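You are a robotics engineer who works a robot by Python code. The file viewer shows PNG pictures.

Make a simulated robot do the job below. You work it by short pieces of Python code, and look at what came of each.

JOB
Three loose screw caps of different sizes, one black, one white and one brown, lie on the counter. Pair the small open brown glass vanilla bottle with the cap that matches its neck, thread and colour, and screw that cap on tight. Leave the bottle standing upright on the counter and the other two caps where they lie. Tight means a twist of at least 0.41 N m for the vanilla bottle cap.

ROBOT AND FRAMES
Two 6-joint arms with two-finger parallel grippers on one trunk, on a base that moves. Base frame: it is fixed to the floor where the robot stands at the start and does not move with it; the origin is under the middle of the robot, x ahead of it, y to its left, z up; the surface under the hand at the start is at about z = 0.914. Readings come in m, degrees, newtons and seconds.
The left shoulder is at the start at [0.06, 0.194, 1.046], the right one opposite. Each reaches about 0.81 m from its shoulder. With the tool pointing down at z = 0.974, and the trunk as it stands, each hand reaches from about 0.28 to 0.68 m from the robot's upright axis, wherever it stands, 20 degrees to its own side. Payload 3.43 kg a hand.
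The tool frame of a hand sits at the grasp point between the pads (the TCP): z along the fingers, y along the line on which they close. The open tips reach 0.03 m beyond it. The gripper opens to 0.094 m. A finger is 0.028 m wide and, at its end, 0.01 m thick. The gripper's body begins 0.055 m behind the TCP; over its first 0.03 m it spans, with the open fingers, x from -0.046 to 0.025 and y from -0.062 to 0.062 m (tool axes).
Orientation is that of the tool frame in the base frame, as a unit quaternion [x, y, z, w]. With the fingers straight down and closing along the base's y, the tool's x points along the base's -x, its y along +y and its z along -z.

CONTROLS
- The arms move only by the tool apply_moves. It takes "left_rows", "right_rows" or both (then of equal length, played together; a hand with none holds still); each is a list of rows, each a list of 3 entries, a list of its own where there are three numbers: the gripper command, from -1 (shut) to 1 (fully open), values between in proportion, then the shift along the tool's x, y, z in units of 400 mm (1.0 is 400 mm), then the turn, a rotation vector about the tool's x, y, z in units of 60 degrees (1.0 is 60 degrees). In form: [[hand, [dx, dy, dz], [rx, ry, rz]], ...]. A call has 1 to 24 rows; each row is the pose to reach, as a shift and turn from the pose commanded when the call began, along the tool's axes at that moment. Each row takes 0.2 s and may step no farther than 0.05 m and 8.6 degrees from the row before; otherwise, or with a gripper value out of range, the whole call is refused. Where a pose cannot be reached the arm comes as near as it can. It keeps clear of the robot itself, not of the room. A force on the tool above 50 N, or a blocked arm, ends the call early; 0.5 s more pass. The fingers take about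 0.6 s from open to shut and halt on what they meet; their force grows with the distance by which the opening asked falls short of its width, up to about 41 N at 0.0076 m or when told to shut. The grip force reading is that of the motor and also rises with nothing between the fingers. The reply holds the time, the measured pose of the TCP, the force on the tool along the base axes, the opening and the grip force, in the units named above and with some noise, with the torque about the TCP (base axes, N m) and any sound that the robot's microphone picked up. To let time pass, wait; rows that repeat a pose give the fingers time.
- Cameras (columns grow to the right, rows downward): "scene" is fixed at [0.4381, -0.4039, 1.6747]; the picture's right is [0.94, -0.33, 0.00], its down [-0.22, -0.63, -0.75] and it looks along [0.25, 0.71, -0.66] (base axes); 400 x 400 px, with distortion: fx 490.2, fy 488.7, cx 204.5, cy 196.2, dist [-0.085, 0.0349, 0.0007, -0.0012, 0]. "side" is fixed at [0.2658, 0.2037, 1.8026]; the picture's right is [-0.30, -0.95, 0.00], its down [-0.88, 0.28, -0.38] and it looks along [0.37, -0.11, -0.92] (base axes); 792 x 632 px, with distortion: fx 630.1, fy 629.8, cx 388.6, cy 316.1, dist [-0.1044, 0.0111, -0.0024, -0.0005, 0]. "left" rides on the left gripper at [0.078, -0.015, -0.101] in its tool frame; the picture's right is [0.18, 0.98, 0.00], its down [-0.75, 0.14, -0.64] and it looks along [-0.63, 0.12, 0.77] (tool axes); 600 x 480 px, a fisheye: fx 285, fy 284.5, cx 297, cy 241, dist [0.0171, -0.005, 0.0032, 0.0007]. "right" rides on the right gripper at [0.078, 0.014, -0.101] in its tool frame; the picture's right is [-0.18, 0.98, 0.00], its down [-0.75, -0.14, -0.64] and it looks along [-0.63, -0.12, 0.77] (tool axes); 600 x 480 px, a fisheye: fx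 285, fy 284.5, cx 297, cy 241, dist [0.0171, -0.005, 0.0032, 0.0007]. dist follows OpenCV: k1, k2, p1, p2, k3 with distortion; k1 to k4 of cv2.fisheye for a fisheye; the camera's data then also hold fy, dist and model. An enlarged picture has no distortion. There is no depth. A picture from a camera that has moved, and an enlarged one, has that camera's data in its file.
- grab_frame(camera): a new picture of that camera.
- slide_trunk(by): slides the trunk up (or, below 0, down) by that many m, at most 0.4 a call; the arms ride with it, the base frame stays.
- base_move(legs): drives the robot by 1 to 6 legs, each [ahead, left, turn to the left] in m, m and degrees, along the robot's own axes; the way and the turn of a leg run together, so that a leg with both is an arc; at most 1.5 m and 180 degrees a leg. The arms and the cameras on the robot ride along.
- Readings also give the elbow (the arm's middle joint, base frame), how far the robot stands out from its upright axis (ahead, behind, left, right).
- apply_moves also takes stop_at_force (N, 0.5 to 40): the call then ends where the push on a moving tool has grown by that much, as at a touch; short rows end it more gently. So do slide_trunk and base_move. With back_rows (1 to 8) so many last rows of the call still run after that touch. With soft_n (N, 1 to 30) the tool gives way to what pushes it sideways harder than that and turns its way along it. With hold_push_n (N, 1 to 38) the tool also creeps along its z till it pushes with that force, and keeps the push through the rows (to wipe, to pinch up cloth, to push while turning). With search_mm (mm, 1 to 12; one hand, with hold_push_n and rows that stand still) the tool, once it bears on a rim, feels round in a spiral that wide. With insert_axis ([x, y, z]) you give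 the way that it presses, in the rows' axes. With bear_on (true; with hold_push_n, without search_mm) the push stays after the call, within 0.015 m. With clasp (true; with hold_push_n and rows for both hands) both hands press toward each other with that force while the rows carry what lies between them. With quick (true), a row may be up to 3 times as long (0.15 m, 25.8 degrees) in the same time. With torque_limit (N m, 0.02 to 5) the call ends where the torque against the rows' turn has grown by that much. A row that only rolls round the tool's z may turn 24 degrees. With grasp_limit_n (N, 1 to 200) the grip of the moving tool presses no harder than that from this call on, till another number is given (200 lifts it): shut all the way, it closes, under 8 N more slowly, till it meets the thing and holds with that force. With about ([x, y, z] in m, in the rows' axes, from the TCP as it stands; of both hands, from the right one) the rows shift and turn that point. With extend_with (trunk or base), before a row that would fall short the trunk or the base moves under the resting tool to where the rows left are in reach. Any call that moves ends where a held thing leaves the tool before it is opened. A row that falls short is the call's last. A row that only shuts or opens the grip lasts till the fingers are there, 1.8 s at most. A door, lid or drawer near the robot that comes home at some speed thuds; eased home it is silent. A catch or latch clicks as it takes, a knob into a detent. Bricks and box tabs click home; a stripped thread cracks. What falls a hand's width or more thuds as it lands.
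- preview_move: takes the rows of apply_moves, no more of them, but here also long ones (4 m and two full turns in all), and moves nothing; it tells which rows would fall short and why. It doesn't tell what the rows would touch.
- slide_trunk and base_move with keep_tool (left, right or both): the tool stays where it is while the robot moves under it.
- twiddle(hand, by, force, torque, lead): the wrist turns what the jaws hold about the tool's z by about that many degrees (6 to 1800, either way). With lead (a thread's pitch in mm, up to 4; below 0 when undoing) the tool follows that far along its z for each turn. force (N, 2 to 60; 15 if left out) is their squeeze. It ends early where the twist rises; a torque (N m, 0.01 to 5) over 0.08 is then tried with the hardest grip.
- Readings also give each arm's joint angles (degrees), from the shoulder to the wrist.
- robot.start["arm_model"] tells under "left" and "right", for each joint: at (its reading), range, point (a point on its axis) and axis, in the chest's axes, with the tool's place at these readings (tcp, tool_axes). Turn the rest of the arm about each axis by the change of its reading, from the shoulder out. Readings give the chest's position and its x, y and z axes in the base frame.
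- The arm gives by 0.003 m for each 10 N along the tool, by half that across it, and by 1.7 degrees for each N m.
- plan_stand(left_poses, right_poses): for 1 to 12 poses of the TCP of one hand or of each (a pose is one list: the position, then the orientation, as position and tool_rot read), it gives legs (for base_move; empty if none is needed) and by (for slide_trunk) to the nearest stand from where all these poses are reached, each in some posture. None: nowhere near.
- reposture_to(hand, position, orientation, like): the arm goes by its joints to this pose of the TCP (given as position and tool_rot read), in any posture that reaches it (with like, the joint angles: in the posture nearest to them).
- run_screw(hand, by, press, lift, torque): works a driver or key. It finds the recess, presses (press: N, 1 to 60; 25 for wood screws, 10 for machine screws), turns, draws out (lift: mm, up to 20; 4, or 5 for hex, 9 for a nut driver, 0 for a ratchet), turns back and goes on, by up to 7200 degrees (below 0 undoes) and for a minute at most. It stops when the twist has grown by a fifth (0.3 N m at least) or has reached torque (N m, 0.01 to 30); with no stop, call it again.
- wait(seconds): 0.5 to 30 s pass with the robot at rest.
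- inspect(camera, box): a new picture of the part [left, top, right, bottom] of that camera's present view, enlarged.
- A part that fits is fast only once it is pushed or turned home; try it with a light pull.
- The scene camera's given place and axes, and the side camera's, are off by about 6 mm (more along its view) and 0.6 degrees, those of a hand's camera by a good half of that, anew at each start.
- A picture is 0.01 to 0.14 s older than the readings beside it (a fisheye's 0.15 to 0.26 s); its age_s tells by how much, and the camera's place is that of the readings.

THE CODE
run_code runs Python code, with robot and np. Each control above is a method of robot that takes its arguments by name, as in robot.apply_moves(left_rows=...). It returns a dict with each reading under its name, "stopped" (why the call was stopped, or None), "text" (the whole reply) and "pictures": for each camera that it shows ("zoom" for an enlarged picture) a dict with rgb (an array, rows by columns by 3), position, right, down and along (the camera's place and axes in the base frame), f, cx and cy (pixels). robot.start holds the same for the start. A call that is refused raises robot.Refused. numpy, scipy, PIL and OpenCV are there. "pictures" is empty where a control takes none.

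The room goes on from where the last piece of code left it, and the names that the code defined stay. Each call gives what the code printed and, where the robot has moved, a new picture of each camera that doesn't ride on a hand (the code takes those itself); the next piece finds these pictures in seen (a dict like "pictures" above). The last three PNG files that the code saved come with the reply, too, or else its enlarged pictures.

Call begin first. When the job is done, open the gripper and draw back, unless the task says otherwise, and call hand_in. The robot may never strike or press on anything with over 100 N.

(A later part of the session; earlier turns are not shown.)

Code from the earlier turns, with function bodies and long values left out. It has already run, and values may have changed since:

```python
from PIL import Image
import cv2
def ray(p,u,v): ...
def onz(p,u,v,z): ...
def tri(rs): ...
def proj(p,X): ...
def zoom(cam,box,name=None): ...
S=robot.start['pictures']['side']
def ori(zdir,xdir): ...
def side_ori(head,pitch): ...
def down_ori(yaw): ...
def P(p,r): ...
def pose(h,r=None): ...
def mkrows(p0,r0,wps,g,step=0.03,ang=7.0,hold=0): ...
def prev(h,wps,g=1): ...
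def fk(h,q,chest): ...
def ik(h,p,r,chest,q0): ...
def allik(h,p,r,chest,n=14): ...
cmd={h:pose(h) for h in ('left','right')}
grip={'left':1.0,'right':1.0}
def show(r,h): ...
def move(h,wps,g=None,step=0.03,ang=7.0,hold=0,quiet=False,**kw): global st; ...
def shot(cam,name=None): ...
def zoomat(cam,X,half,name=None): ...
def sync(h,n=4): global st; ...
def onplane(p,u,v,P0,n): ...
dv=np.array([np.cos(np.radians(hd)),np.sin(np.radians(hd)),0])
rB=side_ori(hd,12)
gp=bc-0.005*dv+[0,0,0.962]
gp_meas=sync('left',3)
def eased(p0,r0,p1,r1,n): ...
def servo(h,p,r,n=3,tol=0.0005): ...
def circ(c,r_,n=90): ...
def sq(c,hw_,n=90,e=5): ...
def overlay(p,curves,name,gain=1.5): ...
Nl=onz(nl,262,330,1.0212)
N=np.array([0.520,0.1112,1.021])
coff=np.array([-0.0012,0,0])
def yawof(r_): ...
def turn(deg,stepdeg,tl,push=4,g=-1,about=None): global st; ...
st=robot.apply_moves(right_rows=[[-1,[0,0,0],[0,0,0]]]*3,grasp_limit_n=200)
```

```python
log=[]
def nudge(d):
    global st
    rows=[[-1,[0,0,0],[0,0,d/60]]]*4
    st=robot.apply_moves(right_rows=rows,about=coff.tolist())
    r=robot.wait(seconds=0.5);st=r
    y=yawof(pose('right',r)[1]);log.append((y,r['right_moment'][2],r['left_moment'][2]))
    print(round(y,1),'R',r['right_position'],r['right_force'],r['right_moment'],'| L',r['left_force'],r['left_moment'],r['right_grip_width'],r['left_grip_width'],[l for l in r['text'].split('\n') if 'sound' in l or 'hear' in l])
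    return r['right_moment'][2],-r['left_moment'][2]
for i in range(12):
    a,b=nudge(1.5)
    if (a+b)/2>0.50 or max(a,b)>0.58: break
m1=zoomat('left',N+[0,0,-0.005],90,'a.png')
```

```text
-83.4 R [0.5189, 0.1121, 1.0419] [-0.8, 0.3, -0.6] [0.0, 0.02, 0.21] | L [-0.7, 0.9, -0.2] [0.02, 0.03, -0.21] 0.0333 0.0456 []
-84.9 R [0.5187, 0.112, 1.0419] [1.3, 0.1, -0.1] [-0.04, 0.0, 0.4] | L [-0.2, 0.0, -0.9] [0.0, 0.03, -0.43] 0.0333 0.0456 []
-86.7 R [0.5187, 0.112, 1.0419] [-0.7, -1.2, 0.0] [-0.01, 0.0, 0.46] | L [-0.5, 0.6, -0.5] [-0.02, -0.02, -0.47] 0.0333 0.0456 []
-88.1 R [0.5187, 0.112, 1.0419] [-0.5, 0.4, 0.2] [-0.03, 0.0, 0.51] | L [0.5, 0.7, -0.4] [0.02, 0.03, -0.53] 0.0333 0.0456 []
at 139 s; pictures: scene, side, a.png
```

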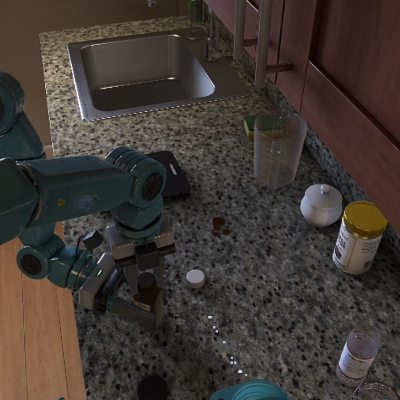

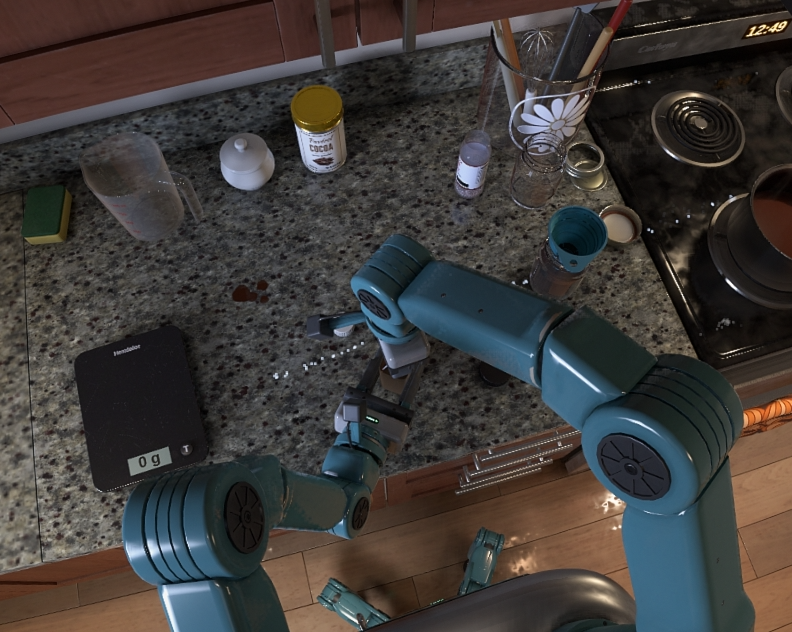

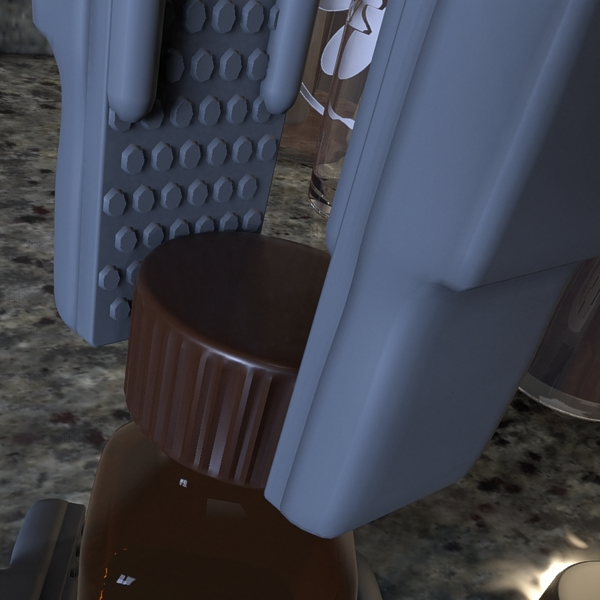

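```python
nudge(1.0)
r=robot.wait(seconds=2);print(r['right_moment'],r['left_moment']);st=r
st=robot.apply_moves(right_rows=[[0.15,[0,0,0],[0,0,0]]]*4);show(st,'right');grip['right']=0.15
cmd['right']=sync('right',2);print(st['left_moment'],st['left_force'])
p_,r_=cmd['right']
move('right',[(p_+[0,0,0.03],r_)],step=0.006)
move('right',[(p_+[0,0,0.10],r_)],step=0.02,hold=1)
robot.wait(seconds=0.5)
m1=zoomat('left',N+[0,0,-0.005],90,'a.png');m3=zoomat('scene',N+[0,0,-0.02],36)
Image.fromarray(np.clip(m3['rgb']*1.8,0,255).astype(np.uint8)).resize((800,800),Image.BICUBIC).save('b.png')
overlay(m1,[(circ(Nl+[0,0,0.0015],0.0158),(0,255,0)),(circ(Nl+[0,0,-0.013],0.016),(0,255,0)),(sq(Nl,0.0103),(255,255,0))],'c.png')
```

```text
-89.2 R [0.5187, 0.112, 1.0419] [0.3, -1.1, 0.6] [0.0, -0.04, 0.5] | L [-0.5, 0.0, -0.1] [0.0, 0.0, -0.56] 0.0333 0.0456 []
[-0.01, -0.04, 0.58] [0.0, 0.01, -0.52]
t 143.9 stop None pos [0.5187, 0.112, 1.0419] F [-0.4, -0.6, -0.6] M [-0.02, -0.01, 0.03] w 0.0543 gf 0.1 q [-22.4, 45.3, 0.0, 81.1, -21.1, 63.4, 122.8]
    ["right joints allow a turn about the tool's z of: [50.0, -290.0]"]
[0.02, 0.0, 0.01] [-0.5, -0.2, -0.5]
t 146.4 stop None pos [0.5205, 0.1117, 1.0725] F [0.3, 0.2, -0.1] M [-0.02, 0.03, 0.02] w 0.0543 gf 0.2 q [-23.3, 43.6, 0.0, 78.1, -20.1, 68.1, 121.7]
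    ["right joints allow a turn about the tool's z of: [50.0, -290.0]"]
t 147.5 stop None pos [0.5202, 0.1119, 1.1429] F [-0.2, -0.2, 0.5] M [-0.05, -0.04, 0.01] w 0.0543 gf 0.1 q [-25.8, 41.2, 0.0, 68.5, -18.5, 80.1, 119.7]
    ["right joints allow a turn about the tool's z of: [50.0, -290.0]"]
at 148 s; pictures: scene, side, a.png, b.png, c.png
```

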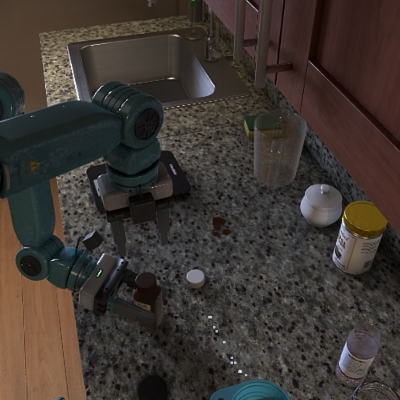

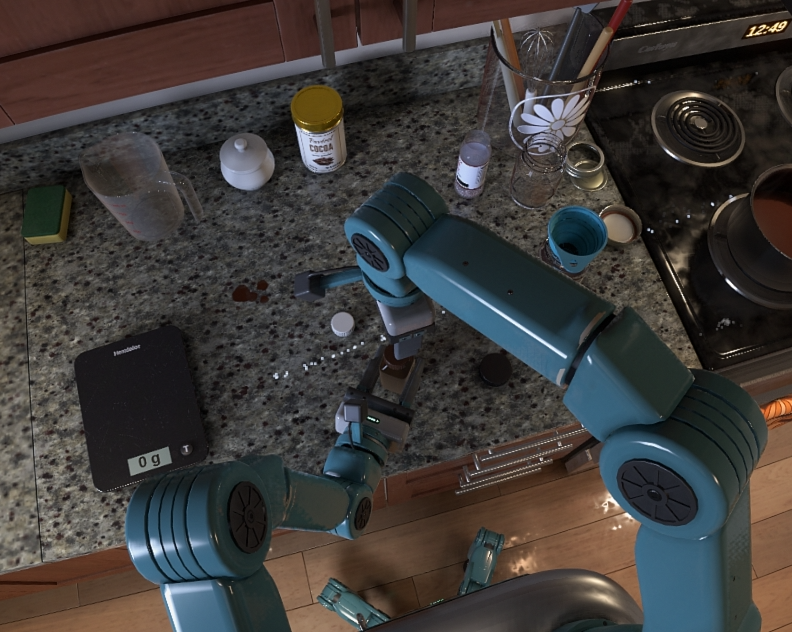

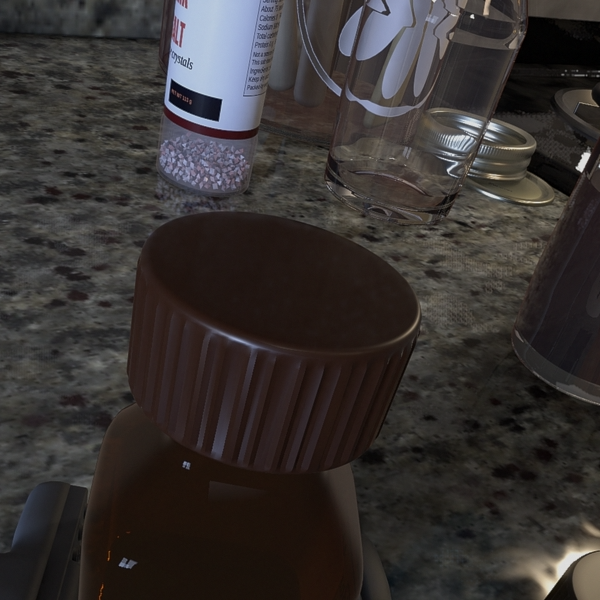

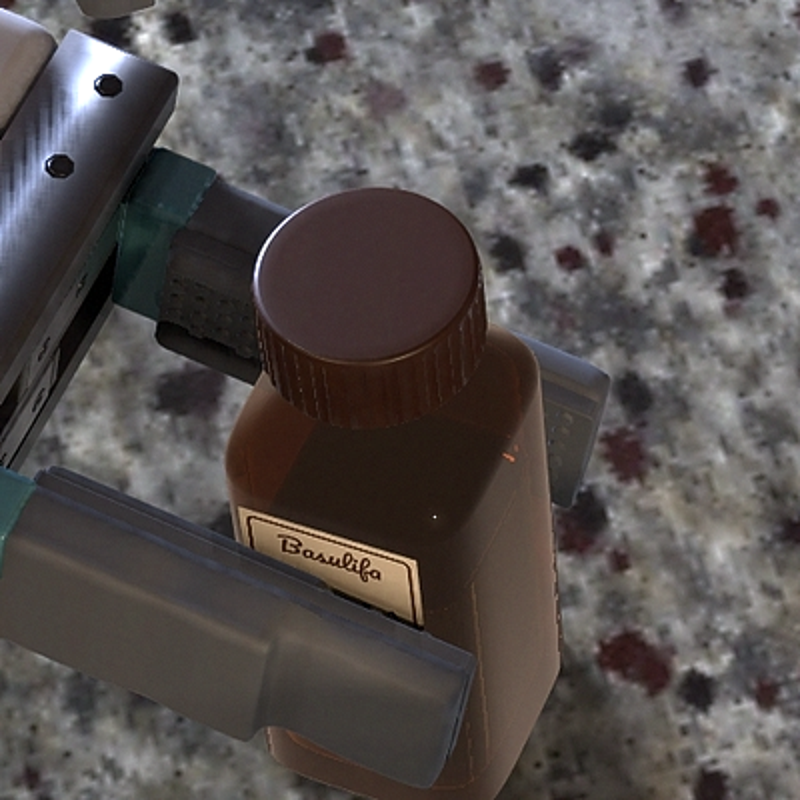

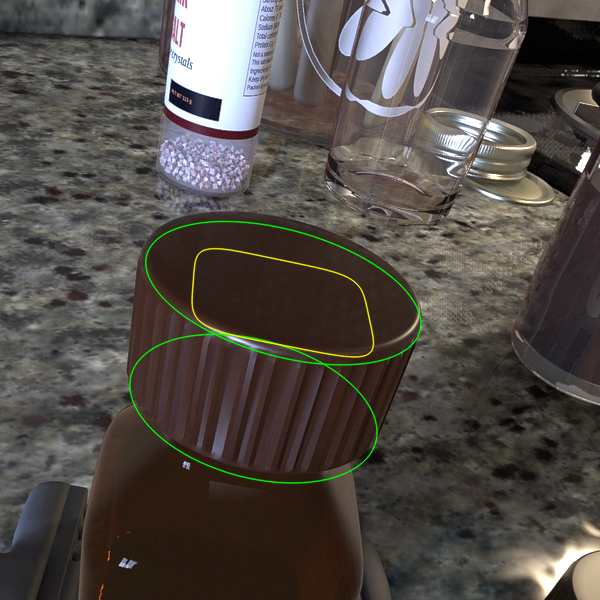

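```python
move('right',[([0.49,0.05,1.19],down_ori(-50)),([0.42,-0.06,1.22],down_ori(0))],g=1,hold=1)
cmd['left']=sync('left',2)
p_,r_=cmd['left']
move('left',[(p_+[0,0,0.04],r_)],step=0.008,hold=1)
move('left',eased(*cmd['left'],gp+[0,0,0.04],rB,22),hold=1)
if not st['stopped']:
    move('left',[(gp+[0,0,0.008],rB)],step=0.008,hold=1)
    move('left',[(gp-[0,0,0.005],rB)],step=0.001,stop_at_force=2.5)
    r=robot.wait(seconds=1);show(r,'left');print(np.degrees((pose('left',r)[1]*gp_meas[1].inv()).as_rotvec()))
shot('left','a.png')
```

```text
t 151.4 stop None pos [0.4238, -0.0606, 1.2206] F [0.7, 0.2, 0.0] M [0.0, -0.01, -0.01] w 0.094 gf 0.1 q [-13.5, 10.1, 0.0, 91.2, -19.6, 84.0, 16.3]
    ["right joints allow a turn about the tool's z of: [150.0, -180.0]"]
t 153.9 stop None pos [0.5147, 0.1156, 1.0014] F [-0.5, -0.2, -0.9] M [-0.03, -0.01, 0.01] w 0.0456 gf 40.5 q [-13.2, 51.8, 0.0, 128.3, -20.0, -66.1, 162.8]
    ["left joints allow a turn about the tool's z of: [330.0, -10.0]"]
t 158.6 stop None pos [0.7609, 0.1518, 1.0001] F [0.0, -0.7, -1.1] M [0.0, -0.02, 0.0] w 0.0456 gf 40.7 q [-11.0, 70.8, 0.0, 69.6, -0.6, -33.4, 160.5]
    ["left joints allow a turn about the tool's z of: [330.0, -10.0]"]
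t 159.8 stop None pos [0.7615, 0.1532, 0.97] F [-0.1, -0.4, -1.5] M [0.01, 0.05, -0.01] w 0.0456 gf 40.5 q [-9.9, 75.1, 0.0, 67.1, -2.5, -35.2, 161.7]
    ["left joints allow a turn about the tool's z of: [330.0, -10.0]"]
resync 0.005389780645002323 0.2081330645355416
t 162.5 stop stopped in row 11 (left hand): the force on the tool changed by as much as was asked; the commanded pose now lies on the row's line, as far along as the tool got pos [0.7605, 0.1518, 0.9622] F [-0.2, 0.1, 0.2] M [0.05, 0.01, 0.01] w 0.0456 gf 40.4 q [-9.6, 76.2, 0.0, 66.3, -2.9, -35.6, 161.9]
    ["left joints allow a turn about the tool's z of: [330.0, -10.0]", "stopped in row 11 (left hand): the force on the tool changed by as much as was asked; the commanded pose now lies on the row's line, as far along as the tool got"]
t 163.5 stop None pos [0.7605, 0.1518, 0.9622] F [0.7, -0.9, 1.2] M [0.03, 0.02, 0.02] w 0.0456 gf 40.3 q [-9.6, 76.2, 0.0, 66.3, -2.9, -35.6, 161.9]
[-0.0484  0.1698  0.0905]
at 163 s; pictures: scene, side, a.png
```

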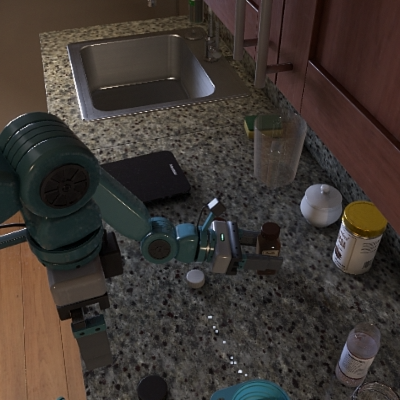

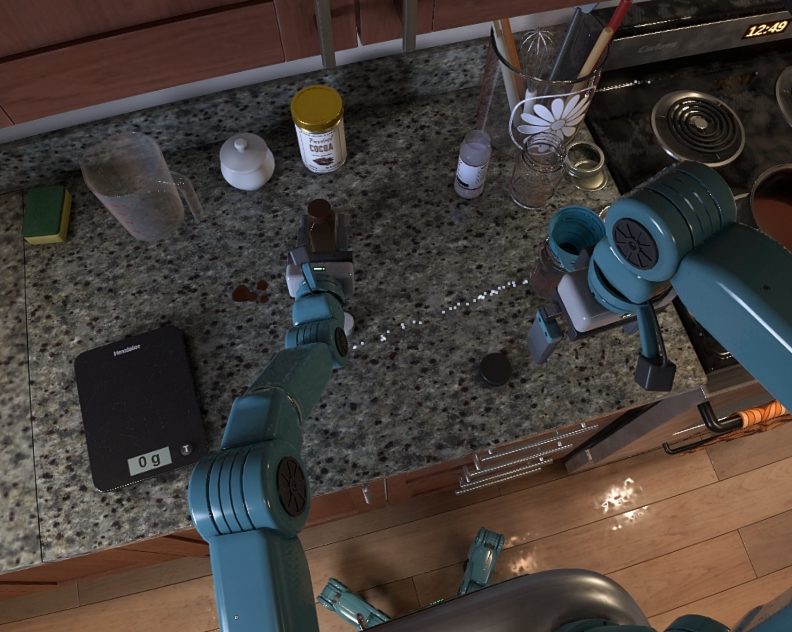

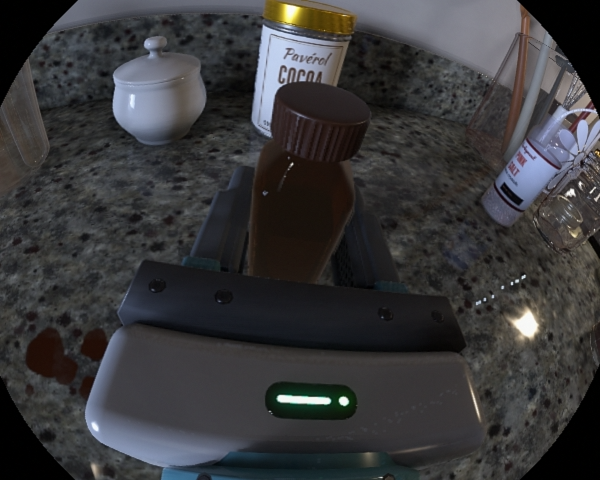

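```python
move('left',[cmd['left']],g=0.15,hold=3)
move('left',[cmd['left']],g=1,hold=2)
p_,r_=cmd['left']
move('left',[(p_-0.07*dv+[0,0,0.025],r_)],step=0.01)
move('left',[(np.array([0.60,0.22,1.07]),side_ori(-16.6,20)),(np.array([0.56,0.36,1.15]),side_ori(-10,25))],step=0.025,hold=1)
robot.wait(seconds=2)
z_=zoom('scene',[230,205,310,285],'a.png');z_=zoom('side',[200,60,660,430],'b.png')
Sn=shot('side');Cn=shot('scene')
print('white',onz(Sn,342,321,0.93),'black',onz(Sn,495,368,0.93))
both=np.hstack([cv2.resize(S['rgb'][60:430,200:660],None,fx=1.4,fy=1.4),cv2.resize(Sn['rgb'][60:430,200:660],None,fx=1.4,fy=1.4)]);Image.fromarray(both).save('c.png')
```

```text
t 164.6 stop None pos [0.7605, 0.1518, 0.9622] F [0.3, 0.6, 0.1] M [0.0, -0.02, 0.01] w 0.0534 gf 0.0 q [-9.6, 76.2, 0.0, 66.3, -2.9, -35.6, 161.9]
    ["left joints allow a turn about the tool's z of: [330.0, -10.0]"]
t 165.6 stop None pos [0.7605, 0.1518, 0.9622] F [0.0, -0.6, 0.2] M [-0.04, 0.0, 0.01] w 0.0938 gf 0.1 q [-9.6, 76.2, 0.0, 66.3, -2.9, -35.6, 161.9]
    ["left joints allow a turn about the tool's z of: [330.0, -10.0]"]
t 167.7 stop None pos [0.6967, 0.171, 0.9861] F [-1.0, 0.6, 0.1] M [-0.04, 0.01, -0.02] w 0.0938 gf 0.0 q [-9.7, 63.5, 0.0, 91.8, -2.1, -48.4, 161.0]
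    ["left joints allow a turn about the tool's z of: [330.0, -10.0]"]
t 171.1 stop None pos [0.5621, 0.3599, 1.1492] F [-0.3, 0.3, -0.7] M [-0.01, -0.03, 0.02] w 0.0938 gf 0.0 q [0.9, 12.3, 0.0, 125.1, -2.0, -20.5, 158.9]
    ["left joints allow a turn about the tool's z of: [330.0, -10.0]"]
white [0.6247 0.1641 0.93  ] black [ 0.4869 -0.028   0.93  ]
at 173 s; pictures: scene, side, a.png, b.png, c.png
```

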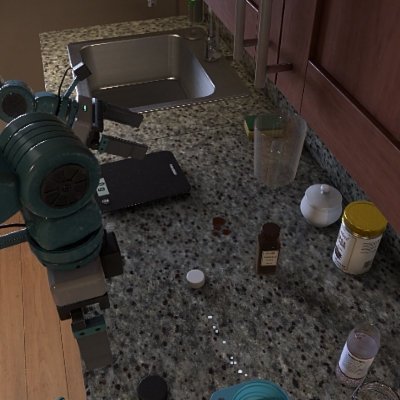

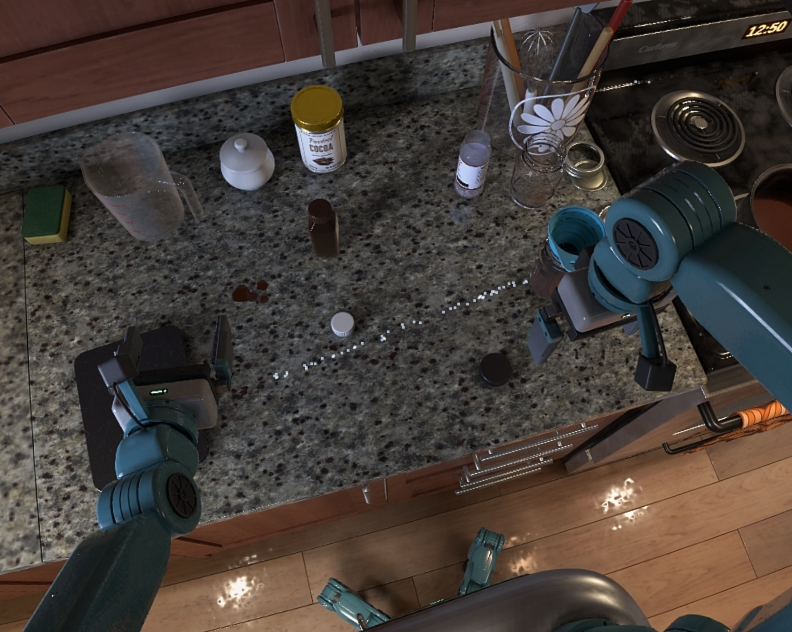

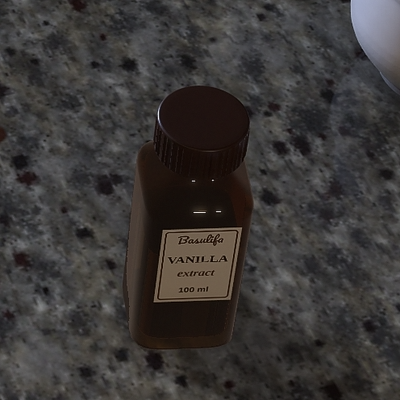

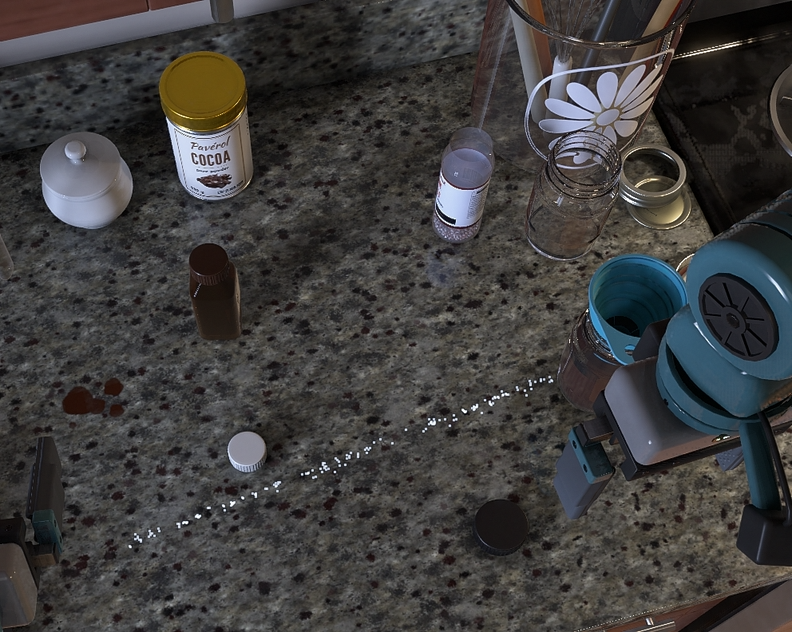

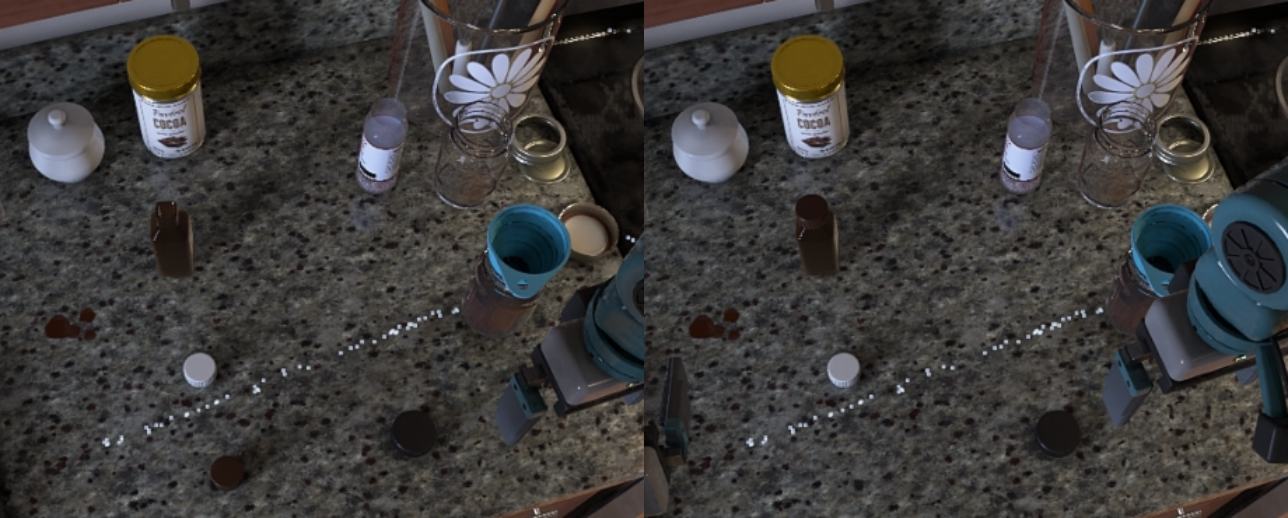

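Request:
hand_in()

```text
Handed in.
```

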